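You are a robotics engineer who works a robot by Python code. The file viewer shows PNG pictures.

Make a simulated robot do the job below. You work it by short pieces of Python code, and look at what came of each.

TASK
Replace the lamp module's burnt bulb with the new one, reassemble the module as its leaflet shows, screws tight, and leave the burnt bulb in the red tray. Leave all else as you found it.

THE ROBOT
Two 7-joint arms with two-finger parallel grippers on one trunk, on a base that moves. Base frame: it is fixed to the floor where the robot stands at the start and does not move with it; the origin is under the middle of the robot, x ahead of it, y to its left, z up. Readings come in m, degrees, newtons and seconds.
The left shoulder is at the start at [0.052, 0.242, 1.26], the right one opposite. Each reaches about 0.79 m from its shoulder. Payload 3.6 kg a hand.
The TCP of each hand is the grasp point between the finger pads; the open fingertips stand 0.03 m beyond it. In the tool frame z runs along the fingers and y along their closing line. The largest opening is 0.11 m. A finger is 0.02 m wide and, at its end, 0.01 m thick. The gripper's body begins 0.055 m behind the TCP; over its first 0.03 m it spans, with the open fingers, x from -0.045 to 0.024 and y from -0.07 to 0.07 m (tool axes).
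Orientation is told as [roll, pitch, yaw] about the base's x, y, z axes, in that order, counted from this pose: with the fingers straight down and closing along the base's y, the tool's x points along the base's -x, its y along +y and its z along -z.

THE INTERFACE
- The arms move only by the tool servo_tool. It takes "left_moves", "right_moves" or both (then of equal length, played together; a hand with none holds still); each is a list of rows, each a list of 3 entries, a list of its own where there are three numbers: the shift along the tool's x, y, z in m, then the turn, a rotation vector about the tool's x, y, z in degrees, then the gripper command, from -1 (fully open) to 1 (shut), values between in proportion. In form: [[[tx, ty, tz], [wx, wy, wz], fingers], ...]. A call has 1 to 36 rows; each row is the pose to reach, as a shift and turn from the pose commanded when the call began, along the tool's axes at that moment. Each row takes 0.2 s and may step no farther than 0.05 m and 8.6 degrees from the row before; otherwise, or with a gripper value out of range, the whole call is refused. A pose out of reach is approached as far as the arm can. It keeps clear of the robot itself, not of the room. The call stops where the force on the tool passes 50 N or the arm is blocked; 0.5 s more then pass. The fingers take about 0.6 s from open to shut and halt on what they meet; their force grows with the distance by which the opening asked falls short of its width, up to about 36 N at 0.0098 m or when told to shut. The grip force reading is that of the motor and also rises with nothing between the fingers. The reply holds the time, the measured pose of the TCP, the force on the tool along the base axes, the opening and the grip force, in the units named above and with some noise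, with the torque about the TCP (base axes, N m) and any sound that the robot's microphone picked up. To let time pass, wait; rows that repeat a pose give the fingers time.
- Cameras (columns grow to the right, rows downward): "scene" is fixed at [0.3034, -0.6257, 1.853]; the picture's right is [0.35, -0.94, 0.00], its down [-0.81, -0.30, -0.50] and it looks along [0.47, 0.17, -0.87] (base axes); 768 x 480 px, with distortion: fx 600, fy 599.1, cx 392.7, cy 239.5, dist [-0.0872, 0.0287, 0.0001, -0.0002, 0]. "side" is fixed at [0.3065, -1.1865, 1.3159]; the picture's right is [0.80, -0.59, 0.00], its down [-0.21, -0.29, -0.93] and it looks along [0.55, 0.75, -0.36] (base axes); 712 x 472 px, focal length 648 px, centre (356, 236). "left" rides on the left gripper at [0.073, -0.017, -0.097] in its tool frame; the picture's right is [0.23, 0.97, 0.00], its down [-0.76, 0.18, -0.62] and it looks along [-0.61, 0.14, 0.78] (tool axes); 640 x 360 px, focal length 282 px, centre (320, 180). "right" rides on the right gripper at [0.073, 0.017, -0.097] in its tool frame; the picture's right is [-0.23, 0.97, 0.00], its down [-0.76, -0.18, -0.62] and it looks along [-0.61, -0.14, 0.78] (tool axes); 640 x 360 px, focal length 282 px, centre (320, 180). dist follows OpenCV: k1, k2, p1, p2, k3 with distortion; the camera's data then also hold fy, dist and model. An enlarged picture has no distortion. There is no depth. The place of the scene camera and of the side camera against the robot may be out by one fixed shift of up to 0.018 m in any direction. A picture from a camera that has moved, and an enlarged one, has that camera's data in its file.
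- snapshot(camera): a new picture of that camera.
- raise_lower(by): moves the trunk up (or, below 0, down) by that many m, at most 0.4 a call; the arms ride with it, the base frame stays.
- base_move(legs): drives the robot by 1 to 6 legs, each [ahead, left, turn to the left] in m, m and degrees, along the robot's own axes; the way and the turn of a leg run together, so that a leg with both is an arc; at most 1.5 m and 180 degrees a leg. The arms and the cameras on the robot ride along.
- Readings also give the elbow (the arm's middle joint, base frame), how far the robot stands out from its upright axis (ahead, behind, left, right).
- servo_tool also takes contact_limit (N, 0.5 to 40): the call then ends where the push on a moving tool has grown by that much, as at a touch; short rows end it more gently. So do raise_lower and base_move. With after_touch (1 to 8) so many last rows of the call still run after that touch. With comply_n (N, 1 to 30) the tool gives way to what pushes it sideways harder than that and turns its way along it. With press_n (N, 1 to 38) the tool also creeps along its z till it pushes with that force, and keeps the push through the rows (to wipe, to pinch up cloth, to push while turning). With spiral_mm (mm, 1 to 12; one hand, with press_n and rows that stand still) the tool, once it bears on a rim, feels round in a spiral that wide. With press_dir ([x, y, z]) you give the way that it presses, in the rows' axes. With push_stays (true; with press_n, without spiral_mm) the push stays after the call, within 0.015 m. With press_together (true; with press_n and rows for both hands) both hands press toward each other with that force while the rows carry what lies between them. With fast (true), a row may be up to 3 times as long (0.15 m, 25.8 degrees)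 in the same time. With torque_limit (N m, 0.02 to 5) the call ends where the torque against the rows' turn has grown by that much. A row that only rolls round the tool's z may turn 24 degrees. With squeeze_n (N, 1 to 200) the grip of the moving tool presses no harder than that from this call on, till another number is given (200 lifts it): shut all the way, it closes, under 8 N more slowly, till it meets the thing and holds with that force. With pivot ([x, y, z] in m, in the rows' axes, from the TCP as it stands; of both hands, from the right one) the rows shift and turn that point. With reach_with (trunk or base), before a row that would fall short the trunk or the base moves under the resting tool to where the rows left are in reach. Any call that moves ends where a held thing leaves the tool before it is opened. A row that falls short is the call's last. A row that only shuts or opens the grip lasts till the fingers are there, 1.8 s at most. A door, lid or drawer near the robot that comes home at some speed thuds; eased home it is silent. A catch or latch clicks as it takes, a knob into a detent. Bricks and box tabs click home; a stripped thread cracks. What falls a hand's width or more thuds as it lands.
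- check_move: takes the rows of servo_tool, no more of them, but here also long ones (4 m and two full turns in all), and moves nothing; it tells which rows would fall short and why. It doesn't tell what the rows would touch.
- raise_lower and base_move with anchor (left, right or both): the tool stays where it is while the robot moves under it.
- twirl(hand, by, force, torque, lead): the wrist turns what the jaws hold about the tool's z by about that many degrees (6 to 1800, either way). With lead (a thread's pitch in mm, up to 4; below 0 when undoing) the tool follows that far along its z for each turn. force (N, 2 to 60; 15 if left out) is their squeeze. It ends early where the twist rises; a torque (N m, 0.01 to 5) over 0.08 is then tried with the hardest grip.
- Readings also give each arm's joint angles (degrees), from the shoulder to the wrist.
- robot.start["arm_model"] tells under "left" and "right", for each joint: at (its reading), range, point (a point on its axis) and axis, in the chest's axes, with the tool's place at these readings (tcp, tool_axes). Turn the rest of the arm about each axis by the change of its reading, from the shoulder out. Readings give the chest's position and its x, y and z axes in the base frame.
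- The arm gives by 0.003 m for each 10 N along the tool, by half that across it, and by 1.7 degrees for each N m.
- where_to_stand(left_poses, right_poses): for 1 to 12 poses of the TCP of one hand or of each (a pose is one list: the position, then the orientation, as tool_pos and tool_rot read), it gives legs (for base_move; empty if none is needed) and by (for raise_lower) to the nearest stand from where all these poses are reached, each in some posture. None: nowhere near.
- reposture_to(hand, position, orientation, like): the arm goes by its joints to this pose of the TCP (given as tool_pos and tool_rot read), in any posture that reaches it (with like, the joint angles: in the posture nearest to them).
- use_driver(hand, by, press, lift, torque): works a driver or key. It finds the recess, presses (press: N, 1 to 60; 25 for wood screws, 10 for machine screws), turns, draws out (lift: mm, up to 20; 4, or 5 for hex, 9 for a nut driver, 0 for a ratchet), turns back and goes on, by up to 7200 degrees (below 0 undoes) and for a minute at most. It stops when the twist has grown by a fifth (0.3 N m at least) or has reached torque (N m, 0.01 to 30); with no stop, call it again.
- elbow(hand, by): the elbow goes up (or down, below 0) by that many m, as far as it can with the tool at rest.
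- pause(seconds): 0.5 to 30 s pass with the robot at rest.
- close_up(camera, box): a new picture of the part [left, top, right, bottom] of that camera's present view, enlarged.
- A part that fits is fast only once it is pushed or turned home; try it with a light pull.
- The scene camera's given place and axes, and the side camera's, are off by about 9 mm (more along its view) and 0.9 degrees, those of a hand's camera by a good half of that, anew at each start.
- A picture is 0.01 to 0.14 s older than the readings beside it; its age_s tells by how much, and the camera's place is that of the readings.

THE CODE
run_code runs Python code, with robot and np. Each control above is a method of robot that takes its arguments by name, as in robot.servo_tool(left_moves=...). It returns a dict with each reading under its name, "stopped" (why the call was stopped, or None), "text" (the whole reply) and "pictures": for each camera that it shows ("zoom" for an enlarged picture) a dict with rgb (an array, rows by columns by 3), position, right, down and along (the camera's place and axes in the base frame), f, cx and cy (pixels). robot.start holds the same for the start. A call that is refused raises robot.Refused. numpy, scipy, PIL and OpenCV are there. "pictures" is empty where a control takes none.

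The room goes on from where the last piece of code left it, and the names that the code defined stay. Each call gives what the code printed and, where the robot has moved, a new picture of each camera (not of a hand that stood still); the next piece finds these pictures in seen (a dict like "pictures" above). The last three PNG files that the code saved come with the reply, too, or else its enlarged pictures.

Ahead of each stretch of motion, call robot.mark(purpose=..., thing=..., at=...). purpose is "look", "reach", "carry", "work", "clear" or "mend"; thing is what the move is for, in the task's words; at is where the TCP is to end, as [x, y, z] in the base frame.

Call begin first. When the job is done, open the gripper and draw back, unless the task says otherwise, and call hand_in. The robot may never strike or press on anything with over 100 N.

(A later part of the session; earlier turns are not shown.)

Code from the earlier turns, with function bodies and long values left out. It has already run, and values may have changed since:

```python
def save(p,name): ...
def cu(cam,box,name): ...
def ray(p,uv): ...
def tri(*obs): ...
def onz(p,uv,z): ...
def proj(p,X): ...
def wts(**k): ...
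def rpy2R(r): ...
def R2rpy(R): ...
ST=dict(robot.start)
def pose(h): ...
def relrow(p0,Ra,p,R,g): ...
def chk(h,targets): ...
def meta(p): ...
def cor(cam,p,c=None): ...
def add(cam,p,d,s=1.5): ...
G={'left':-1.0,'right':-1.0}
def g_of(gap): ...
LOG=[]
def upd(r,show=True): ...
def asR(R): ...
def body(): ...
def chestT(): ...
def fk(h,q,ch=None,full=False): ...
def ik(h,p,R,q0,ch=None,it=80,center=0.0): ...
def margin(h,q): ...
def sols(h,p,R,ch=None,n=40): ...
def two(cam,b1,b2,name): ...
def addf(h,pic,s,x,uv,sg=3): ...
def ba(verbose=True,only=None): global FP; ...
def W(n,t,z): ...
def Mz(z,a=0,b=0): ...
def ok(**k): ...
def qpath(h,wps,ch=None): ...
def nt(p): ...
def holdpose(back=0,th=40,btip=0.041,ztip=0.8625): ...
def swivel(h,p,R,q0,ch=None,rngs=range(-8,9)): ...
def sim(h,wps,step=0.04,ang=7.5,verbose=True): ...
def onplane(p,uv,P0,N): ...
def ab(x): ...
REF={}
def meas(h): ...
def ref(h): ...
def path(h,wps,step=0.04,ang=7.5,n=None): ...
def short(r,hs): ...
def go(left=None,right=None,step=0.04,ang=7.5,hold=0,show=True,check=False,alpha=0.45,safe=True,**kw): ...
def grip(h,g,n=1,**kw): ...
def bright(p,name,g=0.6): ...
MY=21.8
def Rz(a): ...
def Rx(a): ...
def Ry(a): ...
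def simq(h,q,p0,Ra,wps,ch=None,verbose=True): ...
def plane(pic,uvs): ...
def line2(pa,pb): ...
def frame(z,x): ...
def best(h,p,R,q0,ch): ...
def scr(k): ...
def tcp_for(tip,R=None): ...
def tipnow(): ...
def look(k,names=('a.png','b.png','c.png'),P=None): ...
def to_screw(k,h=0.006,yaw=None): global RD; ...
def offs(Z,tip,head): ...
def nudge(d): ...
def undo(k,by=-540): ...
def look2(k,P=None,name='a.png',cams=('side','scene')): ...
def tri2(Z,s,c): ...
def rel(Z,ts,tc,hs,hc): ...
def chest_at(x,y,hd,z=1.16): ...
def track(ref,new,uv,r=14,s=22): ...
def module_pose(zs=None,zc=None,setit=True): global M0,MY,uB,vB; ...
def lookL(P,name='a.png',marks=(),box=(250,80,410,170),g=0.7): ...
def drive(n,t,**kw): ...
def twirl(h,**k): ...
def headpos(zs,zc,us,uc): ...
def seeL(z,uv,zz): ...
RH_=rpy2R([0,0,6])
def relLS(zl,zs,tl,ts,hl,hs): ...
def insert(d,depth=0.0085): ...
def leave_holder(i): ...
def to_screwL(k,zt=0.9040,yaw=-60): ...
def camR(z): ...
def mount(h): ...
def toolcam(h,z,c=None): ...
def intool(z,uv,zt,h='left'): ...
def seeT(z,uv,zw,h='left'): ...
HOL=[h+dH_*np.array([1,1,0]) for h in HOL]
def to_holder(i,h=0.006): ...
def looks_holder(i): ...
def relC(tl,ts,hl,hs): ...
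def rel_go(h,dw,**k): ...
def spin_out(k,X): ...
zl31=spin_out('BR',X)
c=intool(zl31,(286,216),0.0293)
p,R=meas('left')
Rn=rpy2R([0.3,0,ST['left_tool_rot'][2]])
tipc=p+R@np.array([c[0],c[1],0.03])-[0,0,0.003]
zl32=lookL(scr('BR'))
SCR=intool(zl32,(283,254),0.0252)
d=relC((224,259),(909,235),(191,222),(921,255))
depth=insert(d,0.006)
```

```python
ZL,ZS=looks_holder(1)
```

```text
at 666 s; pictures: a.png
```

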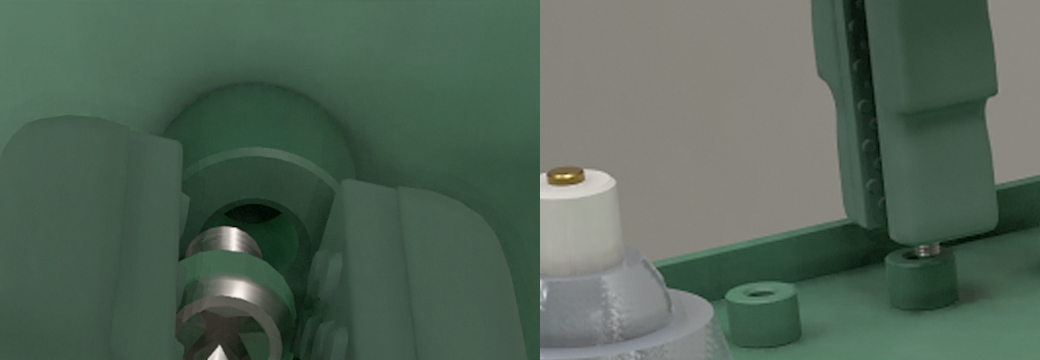

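```python
p,R=meas('left');dw=R@(intool(ZL,(351,246),0.0375)-intool(ZL,(324,259),0.0375));print(dw)
rel_go('left',[dw*0.9+[0,0,0.0003],dw*0.9-[0,0,0.006]],step=0.0015,contact_limit=2.5)
depth=p[2]-meas('left')[0][2];print(meas('left')[0]-p)
ZL,ZS=looks_holder(1)
if depth>0.0035:
    leave_holder(1)
    zl33=to_screwL('FR',0.905)
```

```text
[-0.0015  0.0013  0.    ]
t 667.9 STOP: stopped in row 4 (left hand): the force on the tool changed by as much as was asked; the commanded pose now li
   left [0.8578, 0.2791, 0.8997] [0.1, 0.1, 6.1] F [0.1, 0.1, 0.0] T [-0.01, 0.02, 0.03] gap 0.0083 17.5 q [102, 106, -107, 69, 121, -91, 44] elbz 1.1572
[-0.0001  0.0007 -0.0001]
at 668 s; pictures: scene, side, a.png
```

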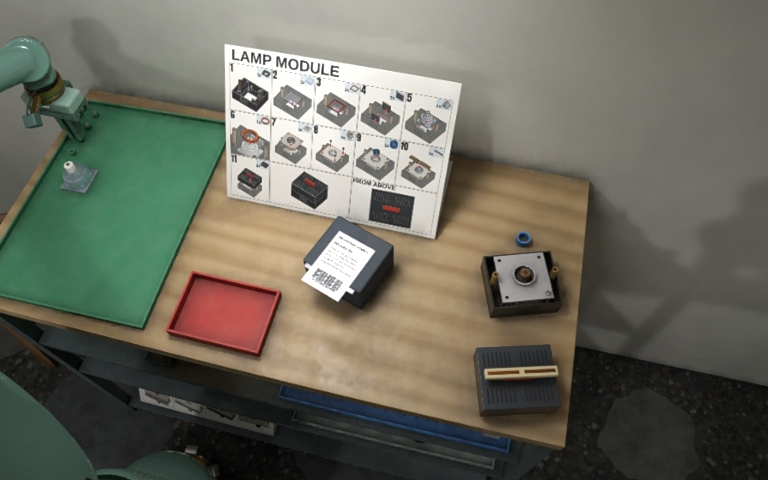

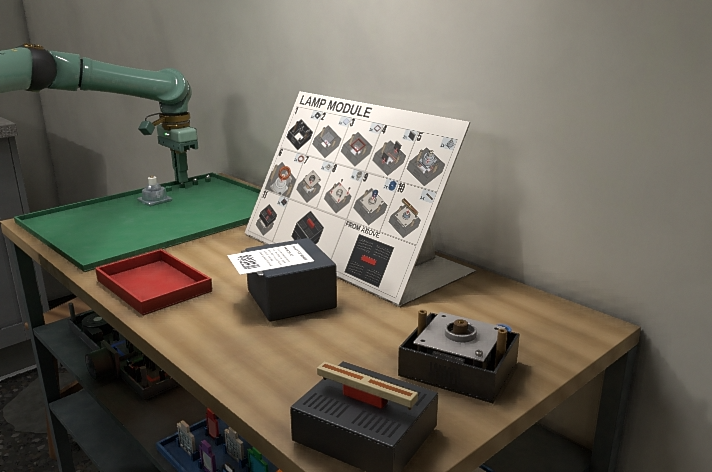

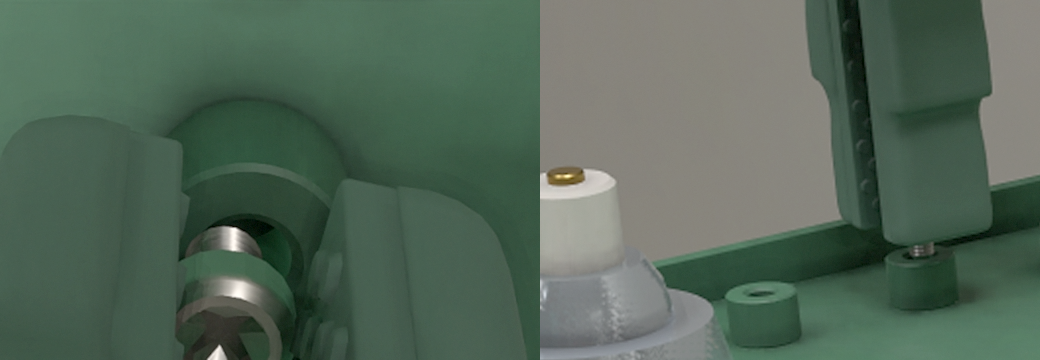

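```python
p,R=meas('left');dw=R@(intool(ZL,(345,262),0.0375)-intool(ZL,(324,259),0.0375));print(dw)
rel_go('left',[dw*1.2+[0,0,0.0005],dw*1.2-[0,0,0.006]],step=0.0015,contact_limit=4)
depth=p[2]-meas('left')[0][2];print(meas('left')[0]-p)
ZL,ZS=looks_holder(1)
if depth>0.0032:
    leave_holder(1)
    zl33=to_screwL('FR',0.905)
```

```text
[-0.0003  0.0014  0.    ]
t 669.7 
   left [0.8565, 0.2816, 0.8945] [0.0, 0.1, 6.1] F [0.1, -0.4, 0.6] T [-0.04, -0.02, 0.02] gap 0.0083 17.5 q [102, 106, -109, 68, 121, -89, 42] elbz 1.1552
[-0.0013  0.0025 -0.0052]
t 670.2 
   left [0.8568, 0.2815, 0.8941] [0.0, 0.1, 6.1] F [-0.3, -0.1, 0.1] T [-0.03, -0.01, 0.03] gap 0.0192 0.1 q [102, 105, -109, 68, 121, -89, 42] elbz 1.1563
t 678.9 
   left [0.7685, -0.5583, 0.9949] [-0.1, -0.2, -45.7] F [0.1, 0.8, 0.3] T [-0.02, -0.04, 0.04] gap 0.0192 0.1 q [90, 89, -77, 124, 129, -113, 74] elbz 1.1712
base n,t 0.159 -0.582 -48.5 1.172
module [ 0.8349 -0.6839] yaw 24.90 moved [0.0007 0.0001] n 5 res 0.0001
t 681.1 
   left [0.8177, -0.7314, 0.9404] [0.0, -0.1, -60.0] F [0.0, 0.1, -0.3] T [0.0, 0.03, -0.01] gap 0.0192 0.1 q [84, 55, -76, 92, 118, -112, 61] elbz 1.1253
[0.0003 0.0003 0.0354]
pred [284. 211.]
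at 681 s; pictures: scene, right, left, side, a.png
```

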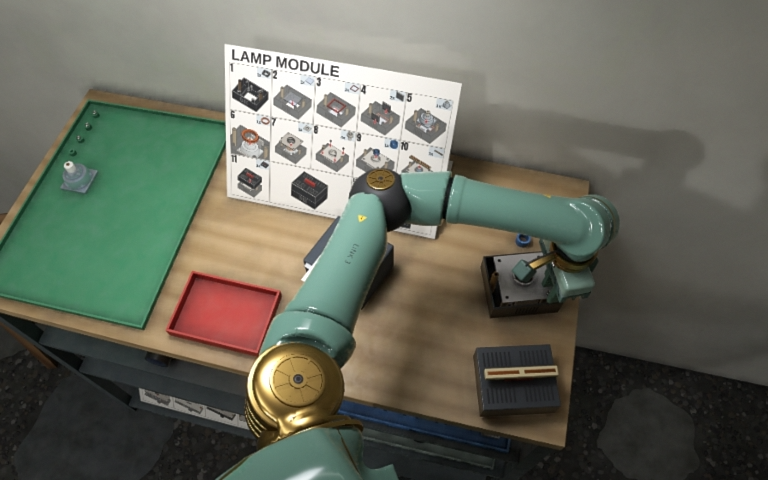

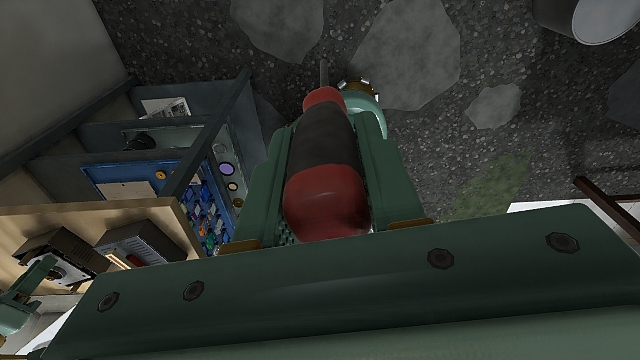

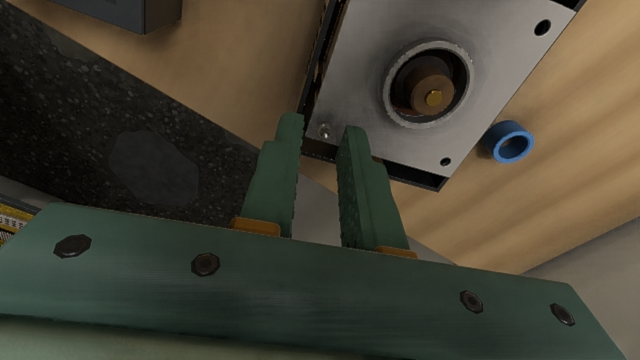

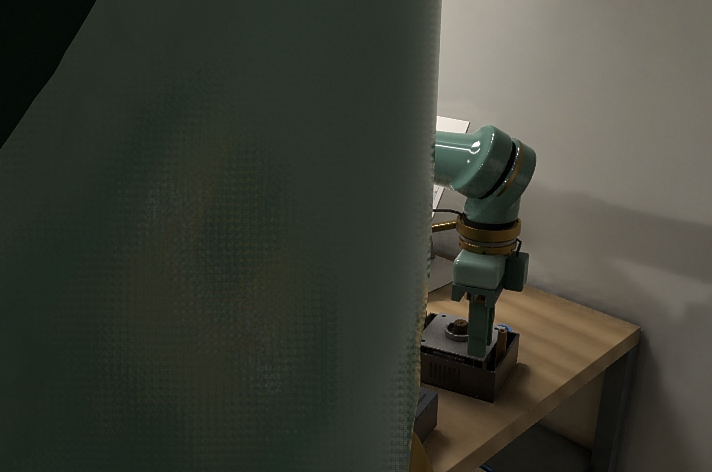

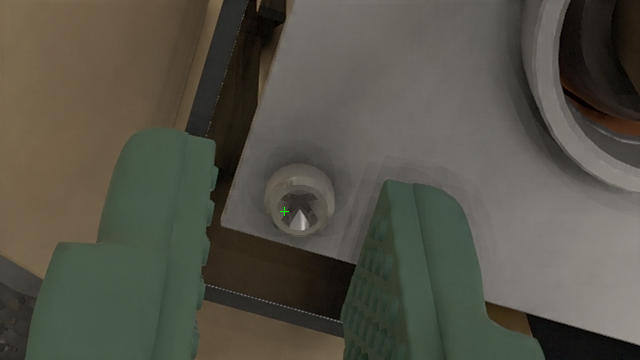

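```python
X=seeT(zl33,(299,210),0.905)
zl34=spin_out('FR',X);zs34=cu('side',[445,330,505,370],'b.png')
```

```text
in tool [0.0003 0.0021 0.0354]
t 683.3 STOP: stopped in row 9 (left hand): the force on the tool changed by as much as was asked; the commanded pose now li
   left [0.8171, -0.7292, 0.9299] [0.0, -0.2, -60.0] F [-0.2, -0.2, 1.1] T [-0.02, -0.03, 0.02] gap 0.0192 0.0 q [83, 55, -76, 91, 116, -110, 60] elbz 1.1188
off [-0.0023  0.0009  0.0249]
t 723.8 STOP: it has come off its thread and is still held
   left [0.8186, -0.727, 0.9387] [0.3, 0.5, 40.5] F [-0.2, -0.2, -0.7] T [0.0, 0.0, 0.04] gap 0.0081 24.9 q [93, 56, -89, 92, 119, -103, 157] elbz 1.1483
  > fingers rolled: -640.0
  > strokes: 5
  > stopped: it has come off its thread and is still held
[0.0015 0.0022 0.0088]
pred [256. 180.]
at 724 s; pictures: scene, left, side, a.png, b.png
```

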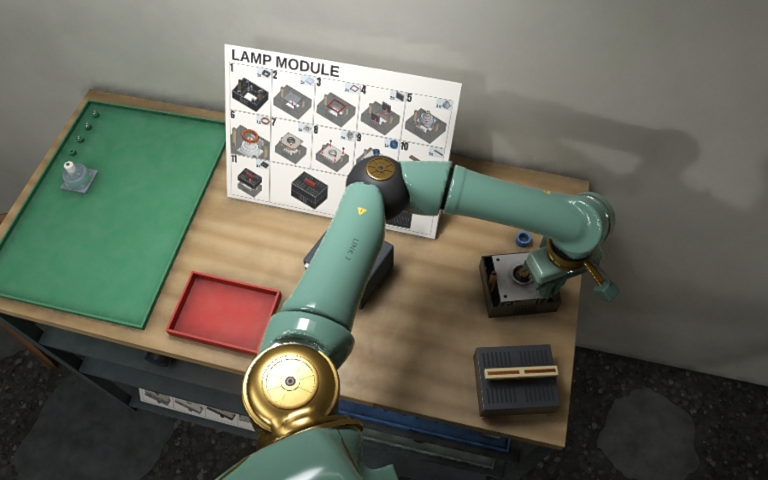

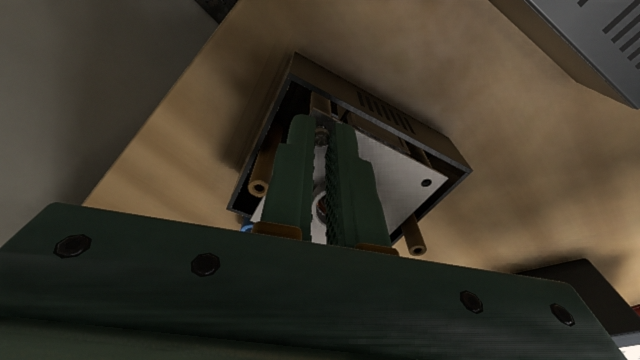

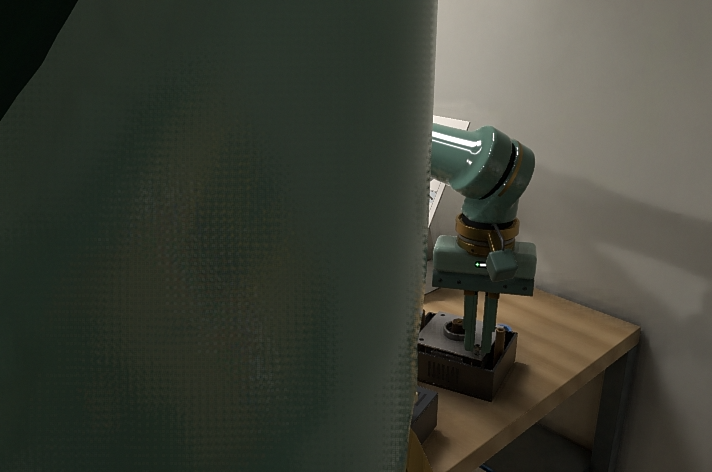

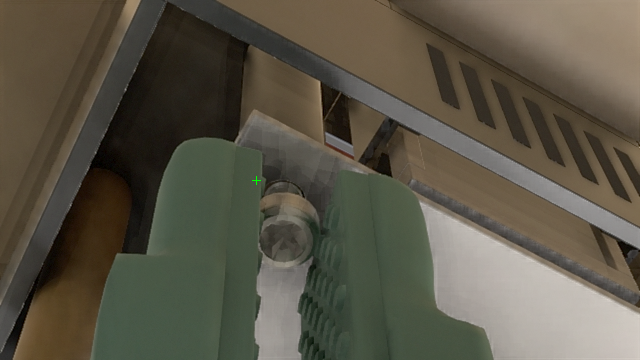

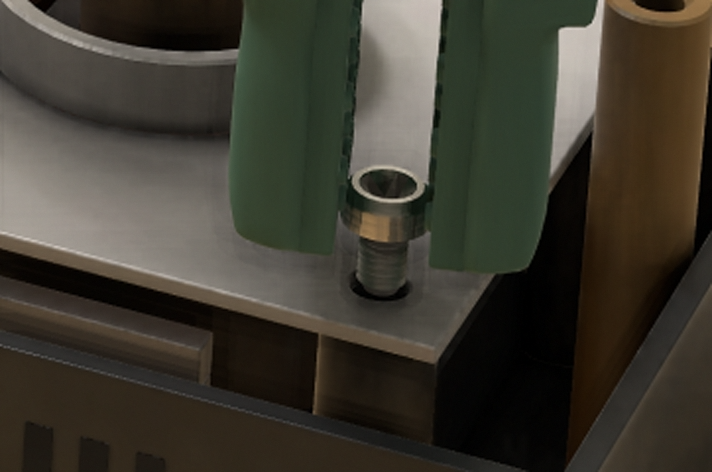

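```python
SCR=intool(zl34,(286,241),0.027);print(SCR)
def to_holder(i,h=0.005):
    P=HOL[i];robot.mark(purpose='carry',thing='screw to its holder',at=list(P+[0,0,0.03]))
    assert G['left']==1.0
    p,R=meas('left')
    go(left=[(p+[0,0,0.025],None,None),(W(0.70,-0.64,0.995),RH_,None)],step=0.035,show=False)
    drive(0.155,0.0 if i>1 else -0.06)
    tg=P+[0,0,h]-RH_@(SCR+[0,0,0.012])
    go(left=[(W(0.76,0.06,0.995),RH_,None),(W(nt(P)[0]-0.003,0.185,0.965),None,None),(tg+[0,0,0.012],None,None)],step=0.035,show=False)
    go(left=[(tg,None,None)],step=0.003)
    return looks_holder(i)
ZL,ZS=to_holder(0)
module_pose()
zs35=cu('side',[395,295,525,385],'b.png');zc35=cu('scene',[465,235,585,325],'c.png')
```

```text
[0.0003 0.0004 0.027 ]
t 729.5 
   left [0.7078, -0.0436, 0.995] [-0.1, -0.1, 5.9] F [0.4, 0.0, 0.5] T [-0.01, -0.02, -0.02] gap 0.0081 24.8 q [96, 88, -83, 124, 128, -113, 127] elbz 1.17
base n,t 0.153 -0.057 -49.0 1.1724
t 734.0 
   left [0.8221, 0.2751, 0.9072] [0.0, 0.0, 6.0] F [0.3, -0.4, 0.4] T [-0.02, -0.01, 0.01] gap 0.0081 24.5 q [111, 116, -106, 84, 116, -100, 54] elbz 1.1316
module [ 0.8347 -0.681 ] yaw 25.15 moved [-0.0002  0.0028] n 9 res 0.0001
at 734 s; pictures: scene, right, left, side, a.png, b.png, c.png
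```

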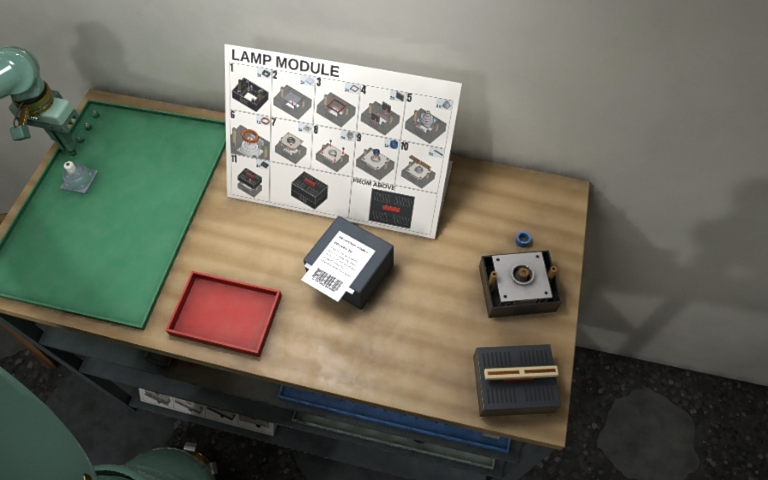

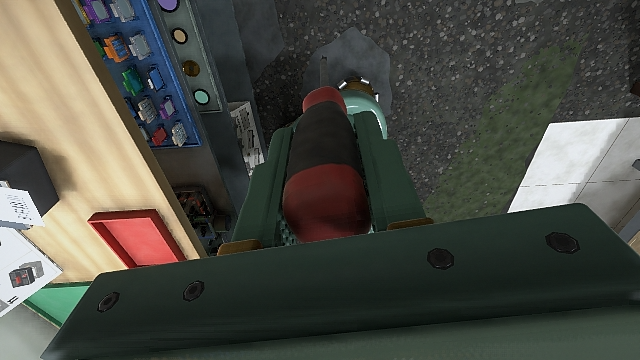

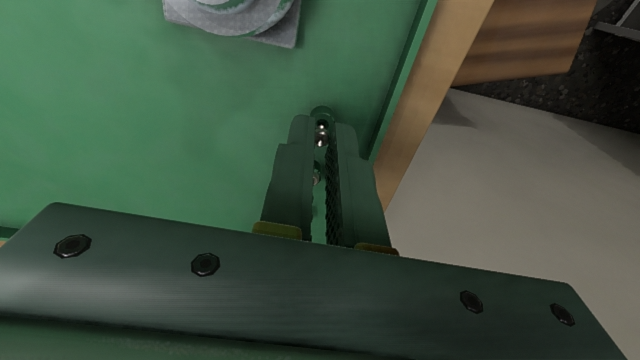

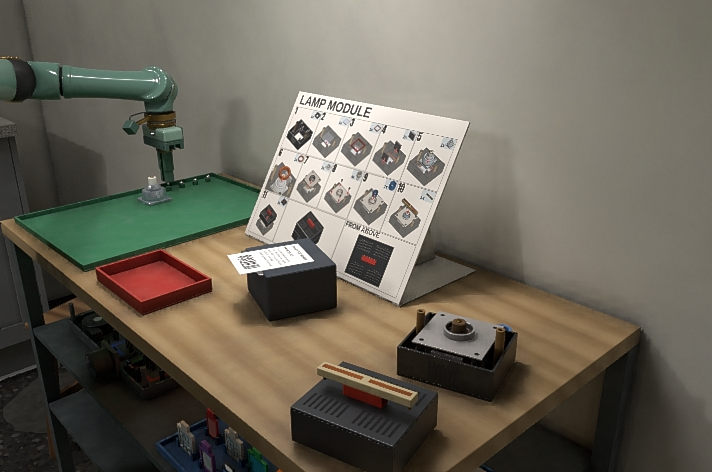

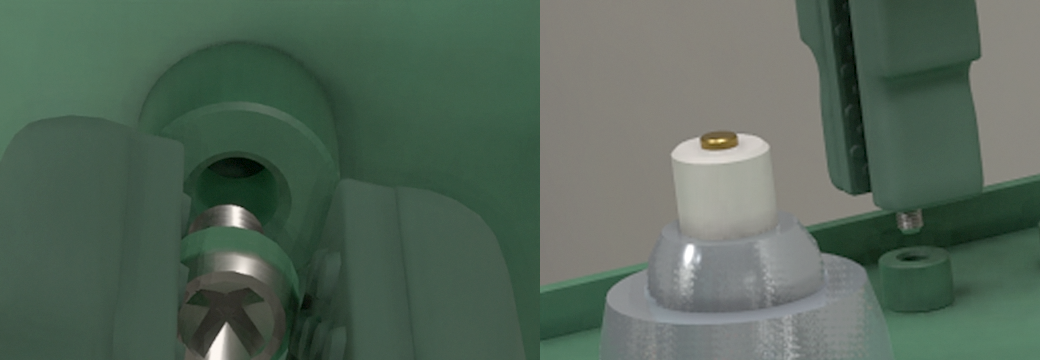

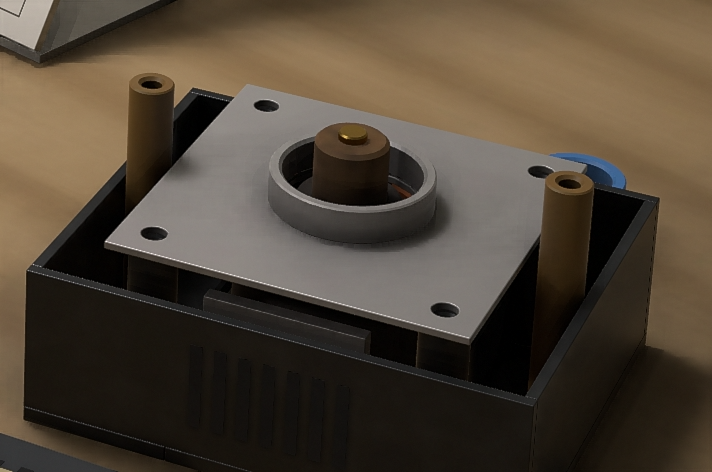

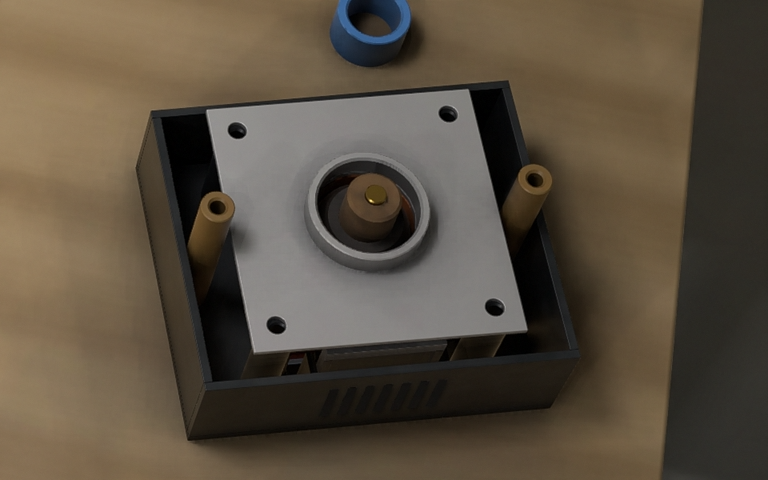

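```python
d=relC((225,237),(909,232),(237,198),(914,256))
p,R=meas('left');rel_go('left',[[-d[0],-d[1],-0.002],[-d[0],-d[1],-d[2]-0.0065]],step=0.0015,contact_limit=3.5)
depth=p[2]-meas('left')[0][2]-d[2];print(depth)
if depth>0.0028:
    leave_holder(0);zs36=cu('side',[150,160,240,220],'b.png')
    robot.mark(purpose='reach',thing='retaining plate',at=list(Mz(0.931)))
    drive(0.15,-0.55)
    YL=MY-90
    go(left=[(Mz(0.98),[0,0,YL],g_of(0.054)),(Mz(0.945),None,None)],step=0.03)
    zl36=lookL(Mz(0.9064),box=(200,40,460,200))
```

```text
tip-hole [-0.0002 -0.0006  0.0055] [0.001, 0.001] [0.0014, 0.0014] hole [0.8222 0.2746 0.8628]
t 736.5 
   left [0.8228, 0.2769, 0.8956] [0.1, 0.0, 6.0] F [-0.3, -0.3, -1.3] T [-0.02, 0.01, -0.01] gap 0.0081 25.2 q [112, 116, -109, 84, 115, -97, 53] elbz 1.1293
0.006125008243175301
t 737.2 
   left [0.8207, 0.2758, 0.896] [0.1, 0.0, 6.0] F [-0.9, 0.3, 0.1] T [0.01, -0.01, -0.01] gap 0.0187 0.0 q [111, 116, -109, 84, 115, -97, 53] elbz 1.1336
t 745.5 
   left [0.7667, -0.523, 0.995] [0.2, 0.0, -44.1] F [0.1, -0.2, 0.5] T [-0.05, 0.01, 0.0] gap 0.0187 0.1 q [96, 89, -83, 125, 129, -113, 77] elbz 1.1667
base n,t 0.159 -0.551 -48.6 1.1699
t 747.9 
   left [0.8346, -0.6818, 0.9436] [-0.1, 0.1, -64.8] F [1.1, -0.3, 0.6] T [0.03, 0.01, -0.02] gap 0.0539 0.0 q [88, 57, -80, 91, 119, -110, 52] elbz 1.1336
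pred [305. 201.]
at 748 s; pictures: scene, right, left, side, b.png, a.png
```

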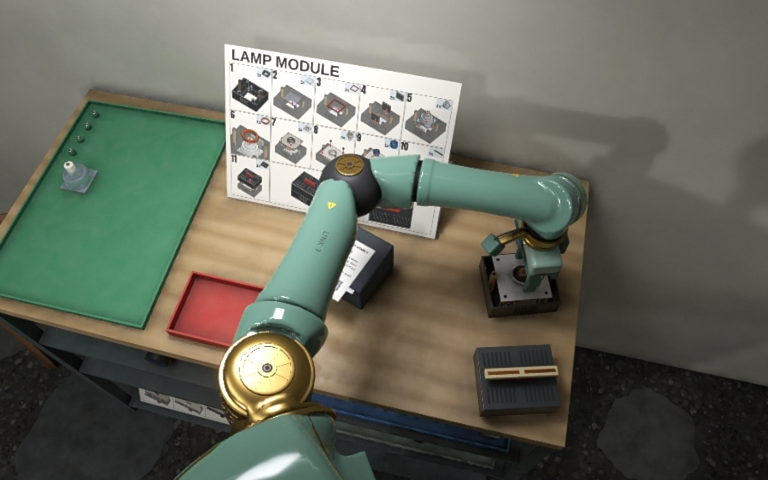

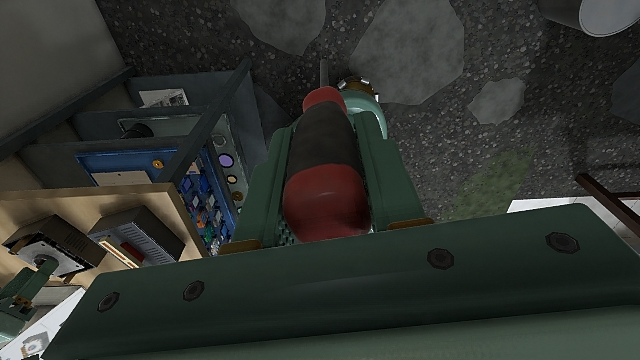

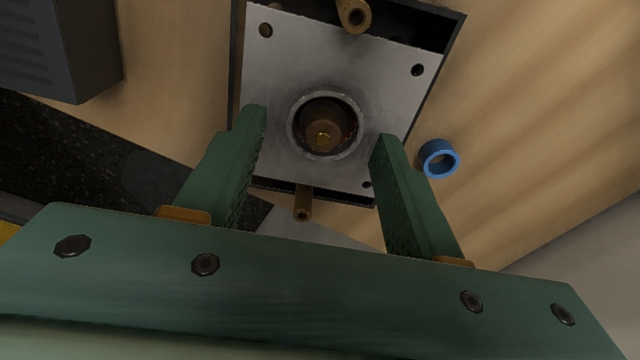

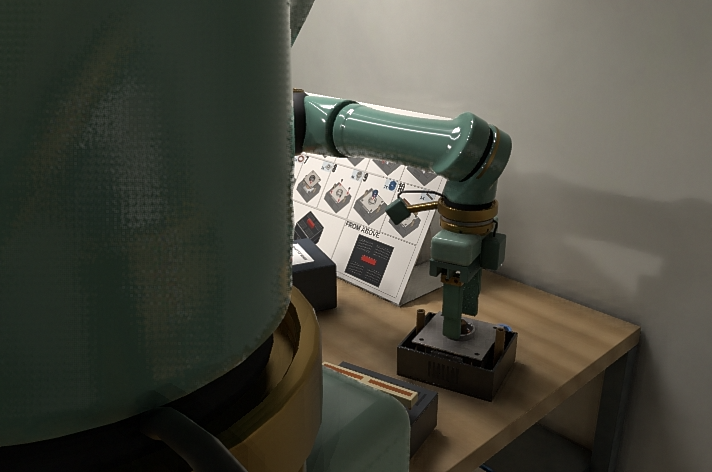

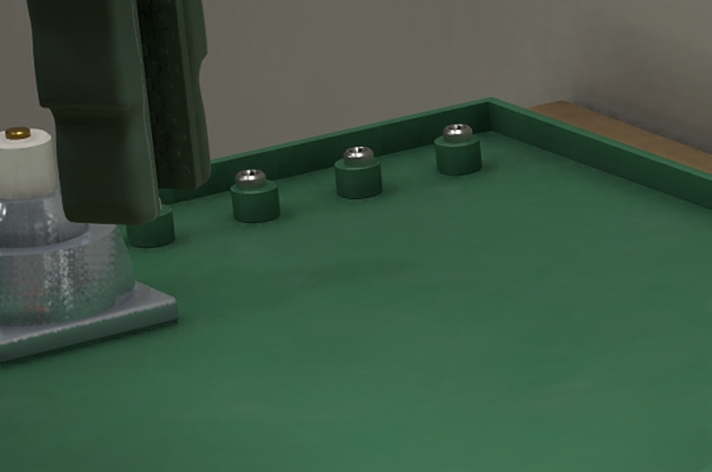

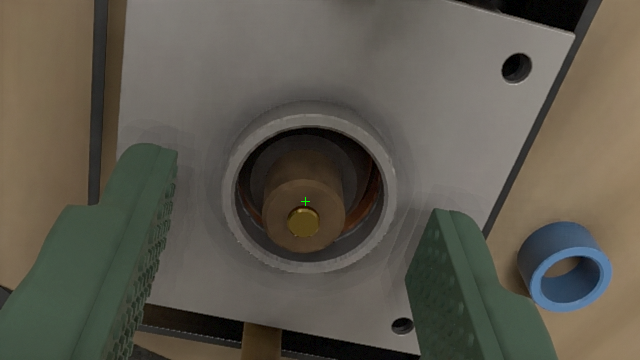

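```python
def circT(z,pts,zt,h='left'):
    Q=np.array([intool(z,uv,zt,h)[:2] for uv in pts]);A=np.c_[2*Q,np.ones(len(Q))];s=np.linalg.lstsq(A,(Q**2).sum(1),rcond=None)[0]
    r=np.sqrt(s[2]+s[0]**2+s[1]**2);print('circle centre in tool',s[:2],'dia %.4f'%(2*r));return np.array([s[0],s[1],zt])
p,R=meas('left');c=circT(zl36,[(222,190),(310,113),(398,190),(310,273)],p[2]-0.9064)
dw=R@c;dw[2]=0
rel_go('left',[dw+[0,0,-0.005],dw+[0,0,0.9315-p[2]]],step=0.004)
grip('left',1.0,n=3,squeeze_n=25);PLT0=meas('left')
zl37=lookL(Mz(0.9064),box=(180,0,480,220))
robot.mark(purpose='carry',thing='retaining plate',at=list(W(0.60,-0.615,0.884)))
rel_go('left',[[0,0,0.012],[0,0,0.032]],step=0.004)
zs37=cu('side',[395,285,525,375],'b.png')
```

```text
circle centre in tool [0.0015 0.0022] dia 0.0404
t 749.2 
   left [0.8362, -0.6791, 0.9323] [-0.1, 0.0, -64.8] F [-0.3, -0.6, 0.1] T [-0.03, 0.0, 0.01] gap 0.0539 0.0 q [86, 57, -80, 90, 118, -108, 51] elbz 1.1304
t 750.6 
   left [0.8359, -0.6794, 0.9321] [-0.1, 0.1, -64.8] F [0.9, -0.5, 0.1] T [-0.02, 0.01, -0.02] gap 0.0395 22.1 q [86, 57, -80, 90, 118, -108, 51] elbz 1.1304
pred [300. 238.]
t 752.9 
   left [0.8349, -0.6792, 0.9648] [-0.1, 0.2, -64.8] F [-0.7, 0.9, -0.8] T [-0.02, 0.01, -0.05] gap 0.0395 21.2 q [90, 57, -80, 91, 122, -113, 53] elbz 1.1436
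at 753 s; pictures: scene, left, side, a.png, b.png
```

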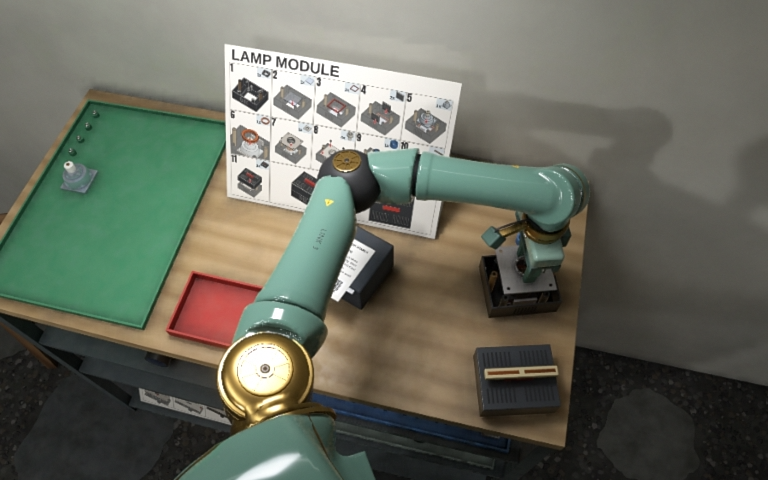

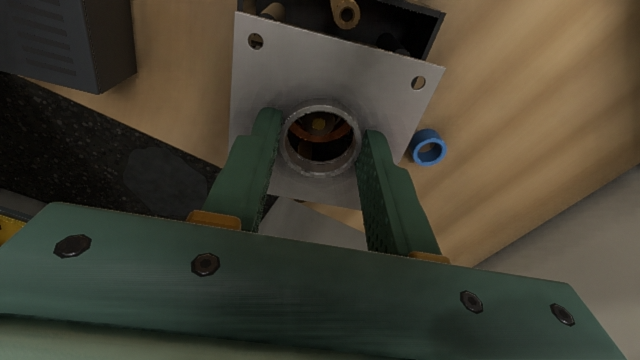

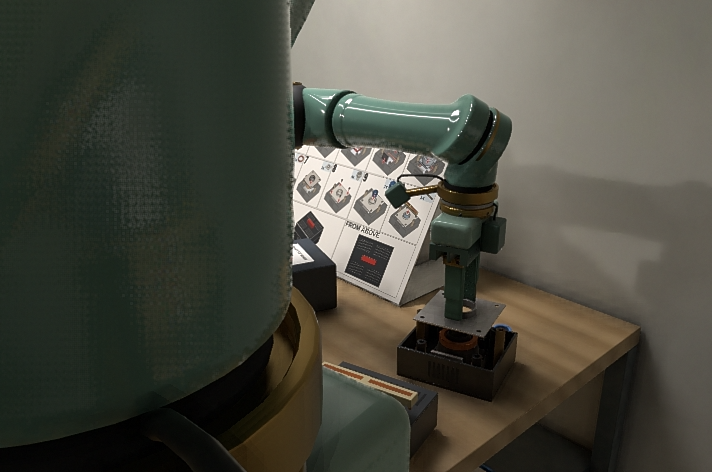

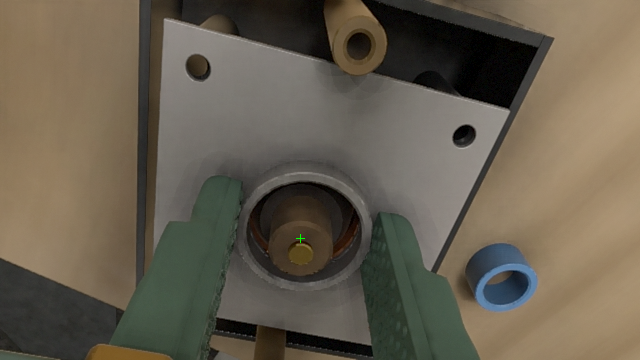

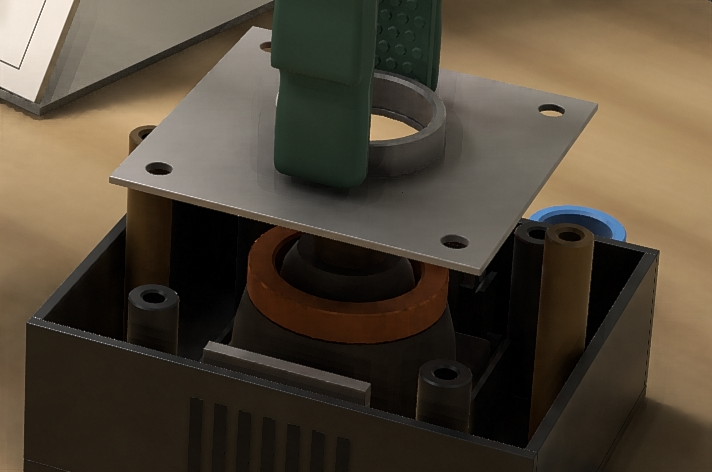

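```python
PP=W(0.605,-0.615,0)
w=[(Mz(0.975,-0.02,0.02),None,None),(PP+[0,0,0.965],None,None),(PP+[0,0,0.894],None,None)]
sim('left',w);go(left=w,step=0.03,show=False)
go(left=[(PP+[0,0,0.879],None,None)],step=0.003,contact_limit=2.5)
zs38=cu('side',[395,295,525,385],'b.png');zc38=cu('scene',[465,235,585,325],'c.png')
if ST['stopped']:
    PLT_PARK=meas('left');robot.mark(purpose='clear',thing='retaining plate',at=list(PP+[0,0,0.96]))
    grip('left',g_of(0.056))
    robot.mark(purpose='reach',thing='orange ring',at=list(Mz(0.925)))
    go(left=[(PP+[0,0,0.95],None,None),(Mz(0.975,-0.02,0.02),None,g_of(0.062)),(Mz(0.955),[0,0,YL],None)],step=0.035)
    zl38=lookL(Mz(0.897),box=(190,0,470,200))
```

```text
sim left min elbow [ 0.691 -0.345  1.144] end elbow [ 0.691 -0.345  1.144] margin 2 err 0.0000 q [ 80.  82. -90. 140. 103. -96.  71.]
t 760.4 
   left [0.6692, -0.5462, 0.8795] [-0.1, -0.2, -64.7] F [-0.8, 0.0, 2.2] T [0.0, 0.06, 0.01] gap 0.0 10.9 q [75, 82, -87, 139, 98, -93, 70] elbz 1.1401
at 760 s; pictures: scene, left, side, b.png, c.png
```

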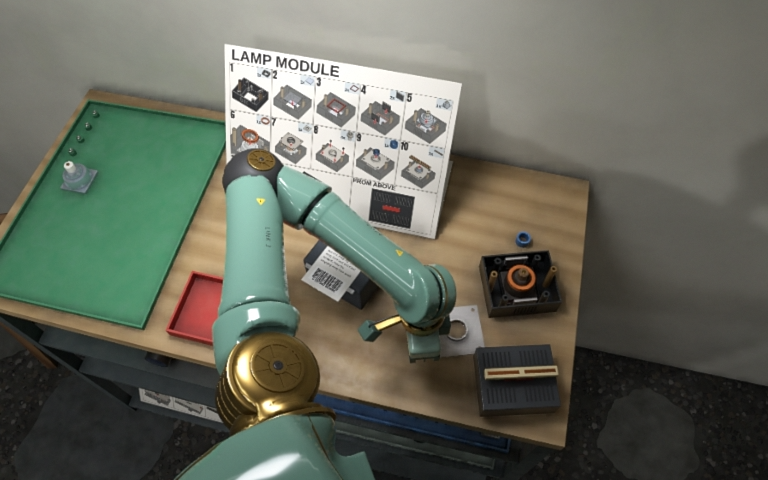

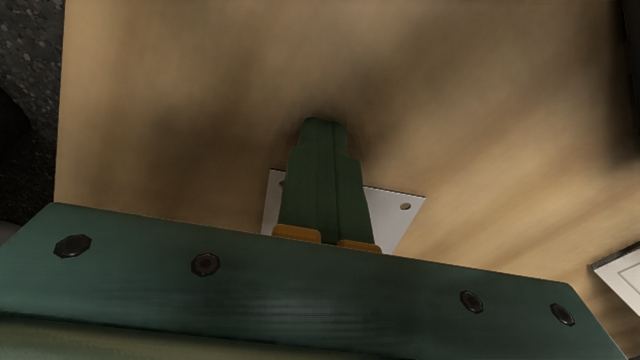

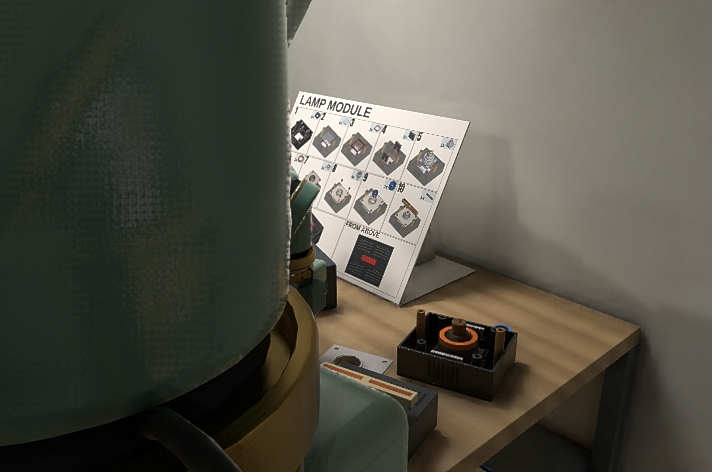

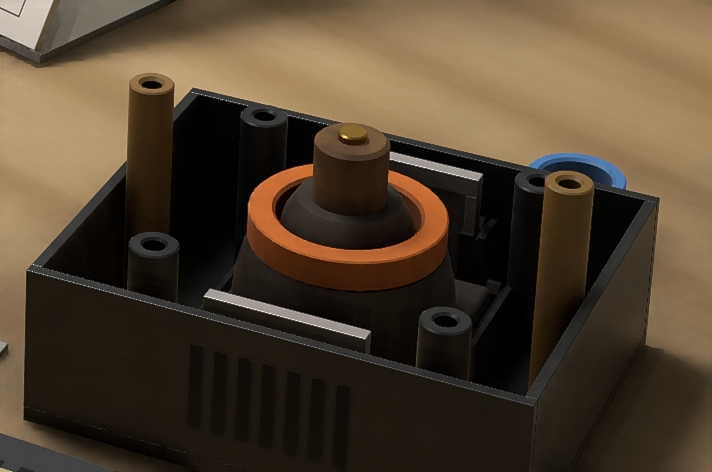

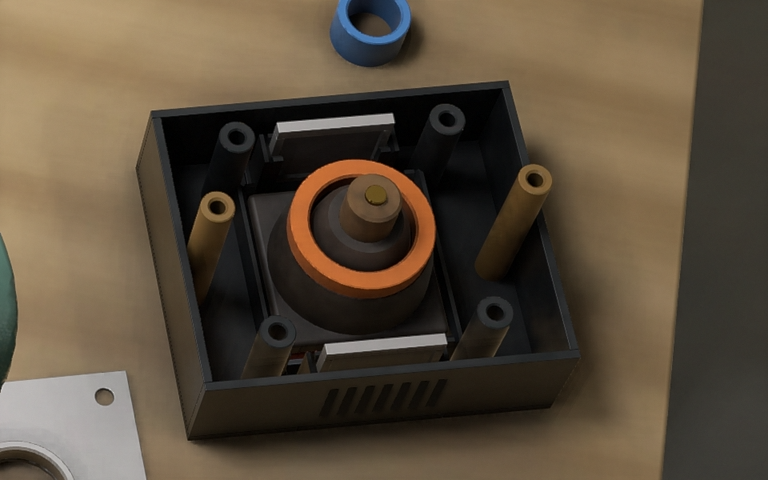

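```python
for L in LOG[-2:]:
    print(L['time'],L['stopped'],L['left_tool_pos'],L['left_tool_rot'],L['left_finger_gap'],L['left_grip_force'],L['left_ft_force'],L['left_joint angles'])
    print([l for l in L['text'].split('\n') if not l.startswith(('time','left_','right_','trunk travel','robot x','stands out','chest'))])
zc39=cu('scene',[410,290,570,425],'a.png')
zs39=cu('side',[305,325,445,425],'b.png')
zl39=cu('left',[240,150,440,262],'c.png')
```

```text
755.4 stopped in row 11 (left hand): the held thing left the tool; the commanded pose is now the measured one [0.667, -0.546, 0.9438] [-0.1, -0.2, -64.7] 0.0 11.5 [-0.5, -0.1, -0.2] [84.6, 84.7, -82.9, 142.4, 115.8, -104.2, 74.1]
["left joints allow a turn about the tool's z of: [240.0, -90.0]", 'stopped in row 11 (left hand): the held thing left the tool; the commanded pose is now the measured one']
760.4 None [0.6692, -0.5462, 0.8795] [-0.1, -0.2, -64.7] 0.0 10.9 [-0.8, 0.0, 2.2] [75.0, 82.2, -87.9, 139.0, 98.7, -93.2, 70.2]
["left joints allow a turn about the tool's z of: [240.0, -100.0]"]
at 760 s; pictures: a.png, b.png, c.png
```

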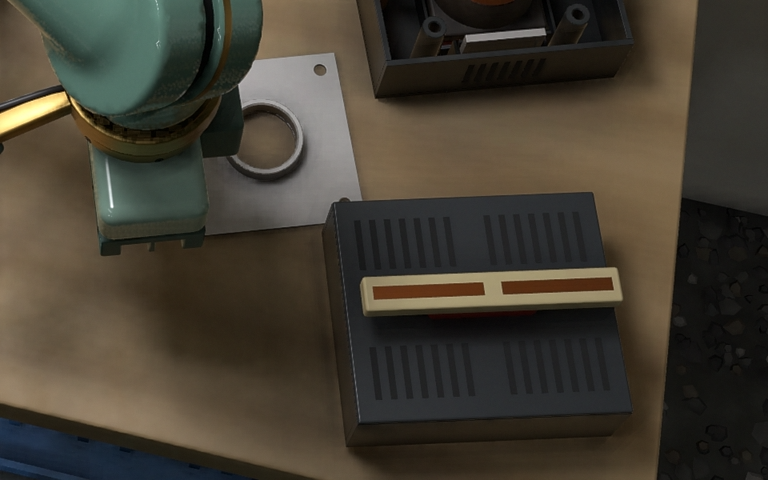

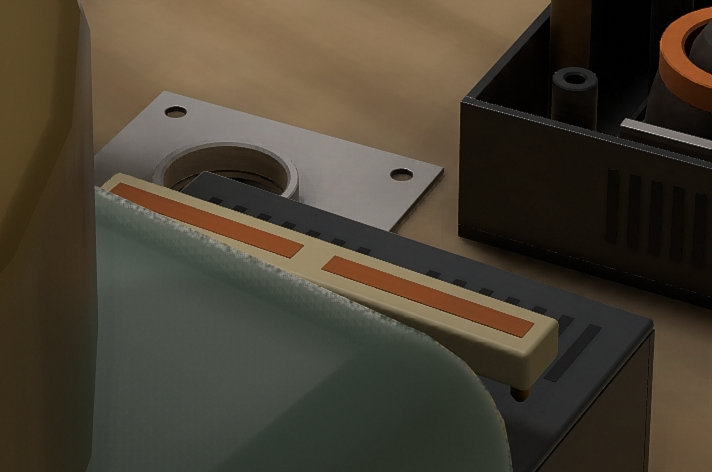

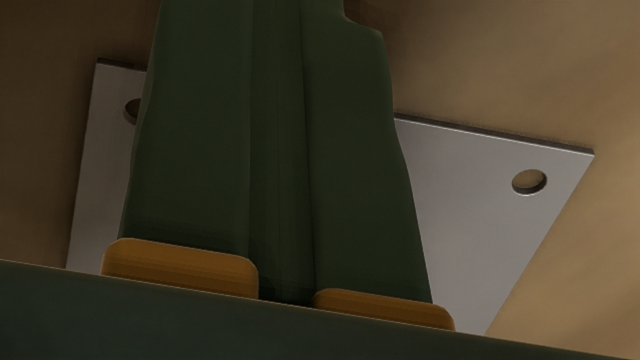

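```python
module_pose(zs38,zc38)
S_,C_=cor('side',zs38),cor('scene',zc38)
for n,a,b in[('filterF L',(211,290),(324,344)),('filterF R',(371,333),(445,334)),('filterB R',(483,174),(394,114)),('ring c',(348,213),(362,221)),('boss FL',(154,244),(277,331)),('boss FR',(445,320),(495,311)),('boss BL',(263,116),(237,136)),('boss BR',(535,181),(447,119)),('contact',(352,131),(376,193))]:
    X,e=tri((S_,a),(C_,b));print(n,ab(X),e)
print('ring dia',np.linalg.norm(onz(C_,(288,221),0.897)-onz(C_,(436,221),0.897)),'inner',np.linalg.norm(onz(C_,(308,221),0.897)-onz(C_,(417,221),0.897)))
N=np.array([*(Mz(0.9)-S_['position'])[:2],0]);N/=np.linalg.norm(N)
print('ring front top/bottom',[onplane(S_,uv,Mz(0.9)-N*0.0235,N)[2].round(4) for uv in[(348,264),(348,291)]])
for uv in[(251,195),(273,344),(421,172)]: print('flange',[ab(onz(C_,uv,z)).round(4) for z in(0.866,)])
C9=cor('scene',zc39);PLP=onz(C9,(264,137),0.8592);print('plate',PLP,nt(PLP))
e=onz(C9,(335,53),0.8517)-onz(C9,(360,198),0.8517);print(np.degrees(np.arctan2(e[1],e[0])))
```

```text
module [ 0.8347 -0.6811] yaw 25.14 moved [ 0. -0.] n 7 res 0.0001
filterF L [-0.039   0.0203  0.8906] [0.0, 0.0]
filterF R [-0.0395 -0.0198  0.8909] [0.0002, 0.0002]
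filterB R [ 0.0427 -0.0201  0.8914] [0.0002, 0.0002]
ring c [0.0012 0.0006 0.8961] [0.0004, 0.0004]
boss FL [-0.0357  0.0364  0.8969] [0.0, 0.0]
boss FR [-0.0356 -0.036   0.8969] [0.0003, 0.0003]
boss BL [0.0365 0.0364 0.8967] [0.0004, 0.0004]
boss BR [ 0.0359 -0.0354  0.8971] [0.0006, 0.0006]
contact [0.     0.0006 0.9192] [0.0002, 0.0002]
ring dia 0.04928947653948435 inner 0.03630107278551677
ring front top/bottom [np.float64(0.8965), np.float64(0.8892)]
flange [array([0.0292, 0.0277, 0.866 ])]
flange [array([-0.0269,  0.0308,  0.866 ])]
flange [array([ 0.0324, -0.0327,  0.866 ])]
plate [ 0.7183 -0.5998  0.8592] [ 0.6493 -0.6739  0.8592]
24.669502359712332
at 760 s; pictures: none, as the robot has not moved
```

```python
robot.mark(purpose='reach',thing='orange ring',at=list(Mz(0.921)))
p,R=meas('left');REF.clear();RC=Mz(0,0.001,0.0005)
w=[(p+[0.004,-0.002,0.06],None,g_of(0.02)),(W(0.68,-0.69,0.985),[0,0,-25],g_of(0.055)),(RC+[0,0,0.975],[0,0,MY],None),(RC+[0,0,0.955],None,None)]
sim('left',w);go(left=w,step=0.035,squeeze_n=200)
zl40=lookL(RC+[0,0,0.8965],box=(190,0,470,200))
```

```text
sim left min elbow [ 0.689 -0.343  1.144] end elbow [ 0.716 -0.48   1.151] margin 3 err 0.0000 q [  94.   58.  -86.   91.  122. -108.  141.]
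t 764.1 
   left [0.8347, -0.6801, 0.9534] [-0.2, -0.2, 25.3] F [0.3, 0.4, 0.1] T [-0.03, 0.0, -0.03] gap 0.0551 0.1 q [95, 58, -87, 91, 121, -107, 141] elbz 1.1528
pred [302. 208.]
at 764 s; pictures: scene, left, side, a.png
```

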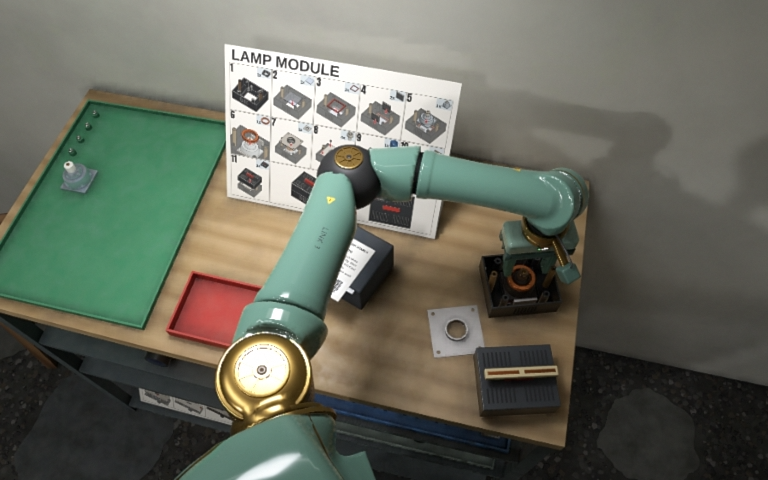

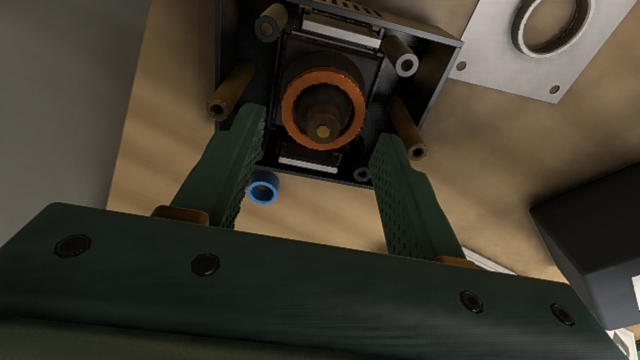

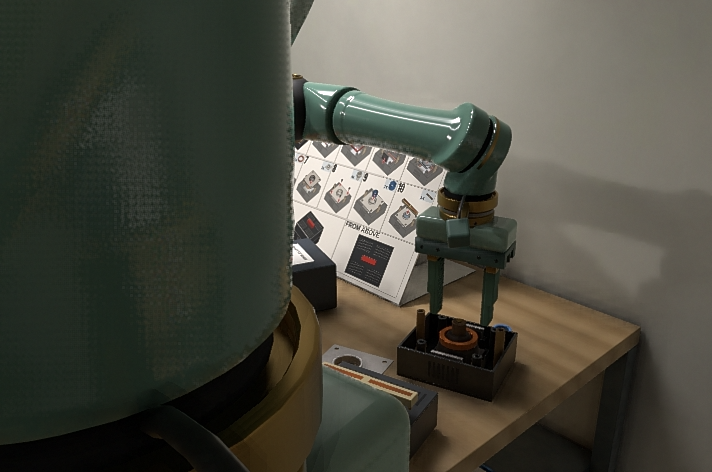

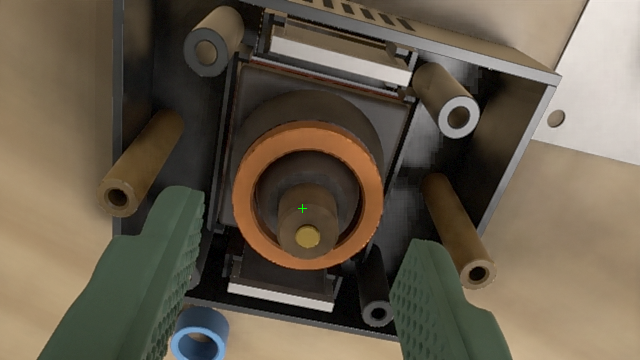

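```python
p,R=meas('left');c=circT(zl40,[(232,199),(308,127),(384,199),(308,269)],p[2]-0.8965-0.001)
print('posts',intool(zl40,(117,197),p[2]-0.9203),intool(zl40,(477,273),p[2]-0.9203))
dw=R@c;dw[2]=0
rel_go('left',[dw+[0,0,-0.004],dw+[0,0,0.9208-p[2]]],step=0.004,contact_limit=2.5)
zl41=lookL(RC+[0,0,0.8965],box=(150,20,490,240));zs41=cu('side',[410,300,510,366],'b.png')
```

```text
circle centre in tool [0.001  0.0011] dia 0.0478
posts [ 0.0016 -0.0513  0.0331] [0.0019 0.0519 0.0331]
t 766.3 
   left [0.8345, -0.6799, 0.9227] [-0.2, -0.2, 25.2] F [0.0, -0.4, 0.1] T [0.01, -0.01, 0.02] gap 0.0551 0.1 q [91, 57, -87, 91, 117, -102, 139] elbz 1.138
pred [318. 201.]
at 766 s; pictures: scene, left, side, a.png, b.png
```

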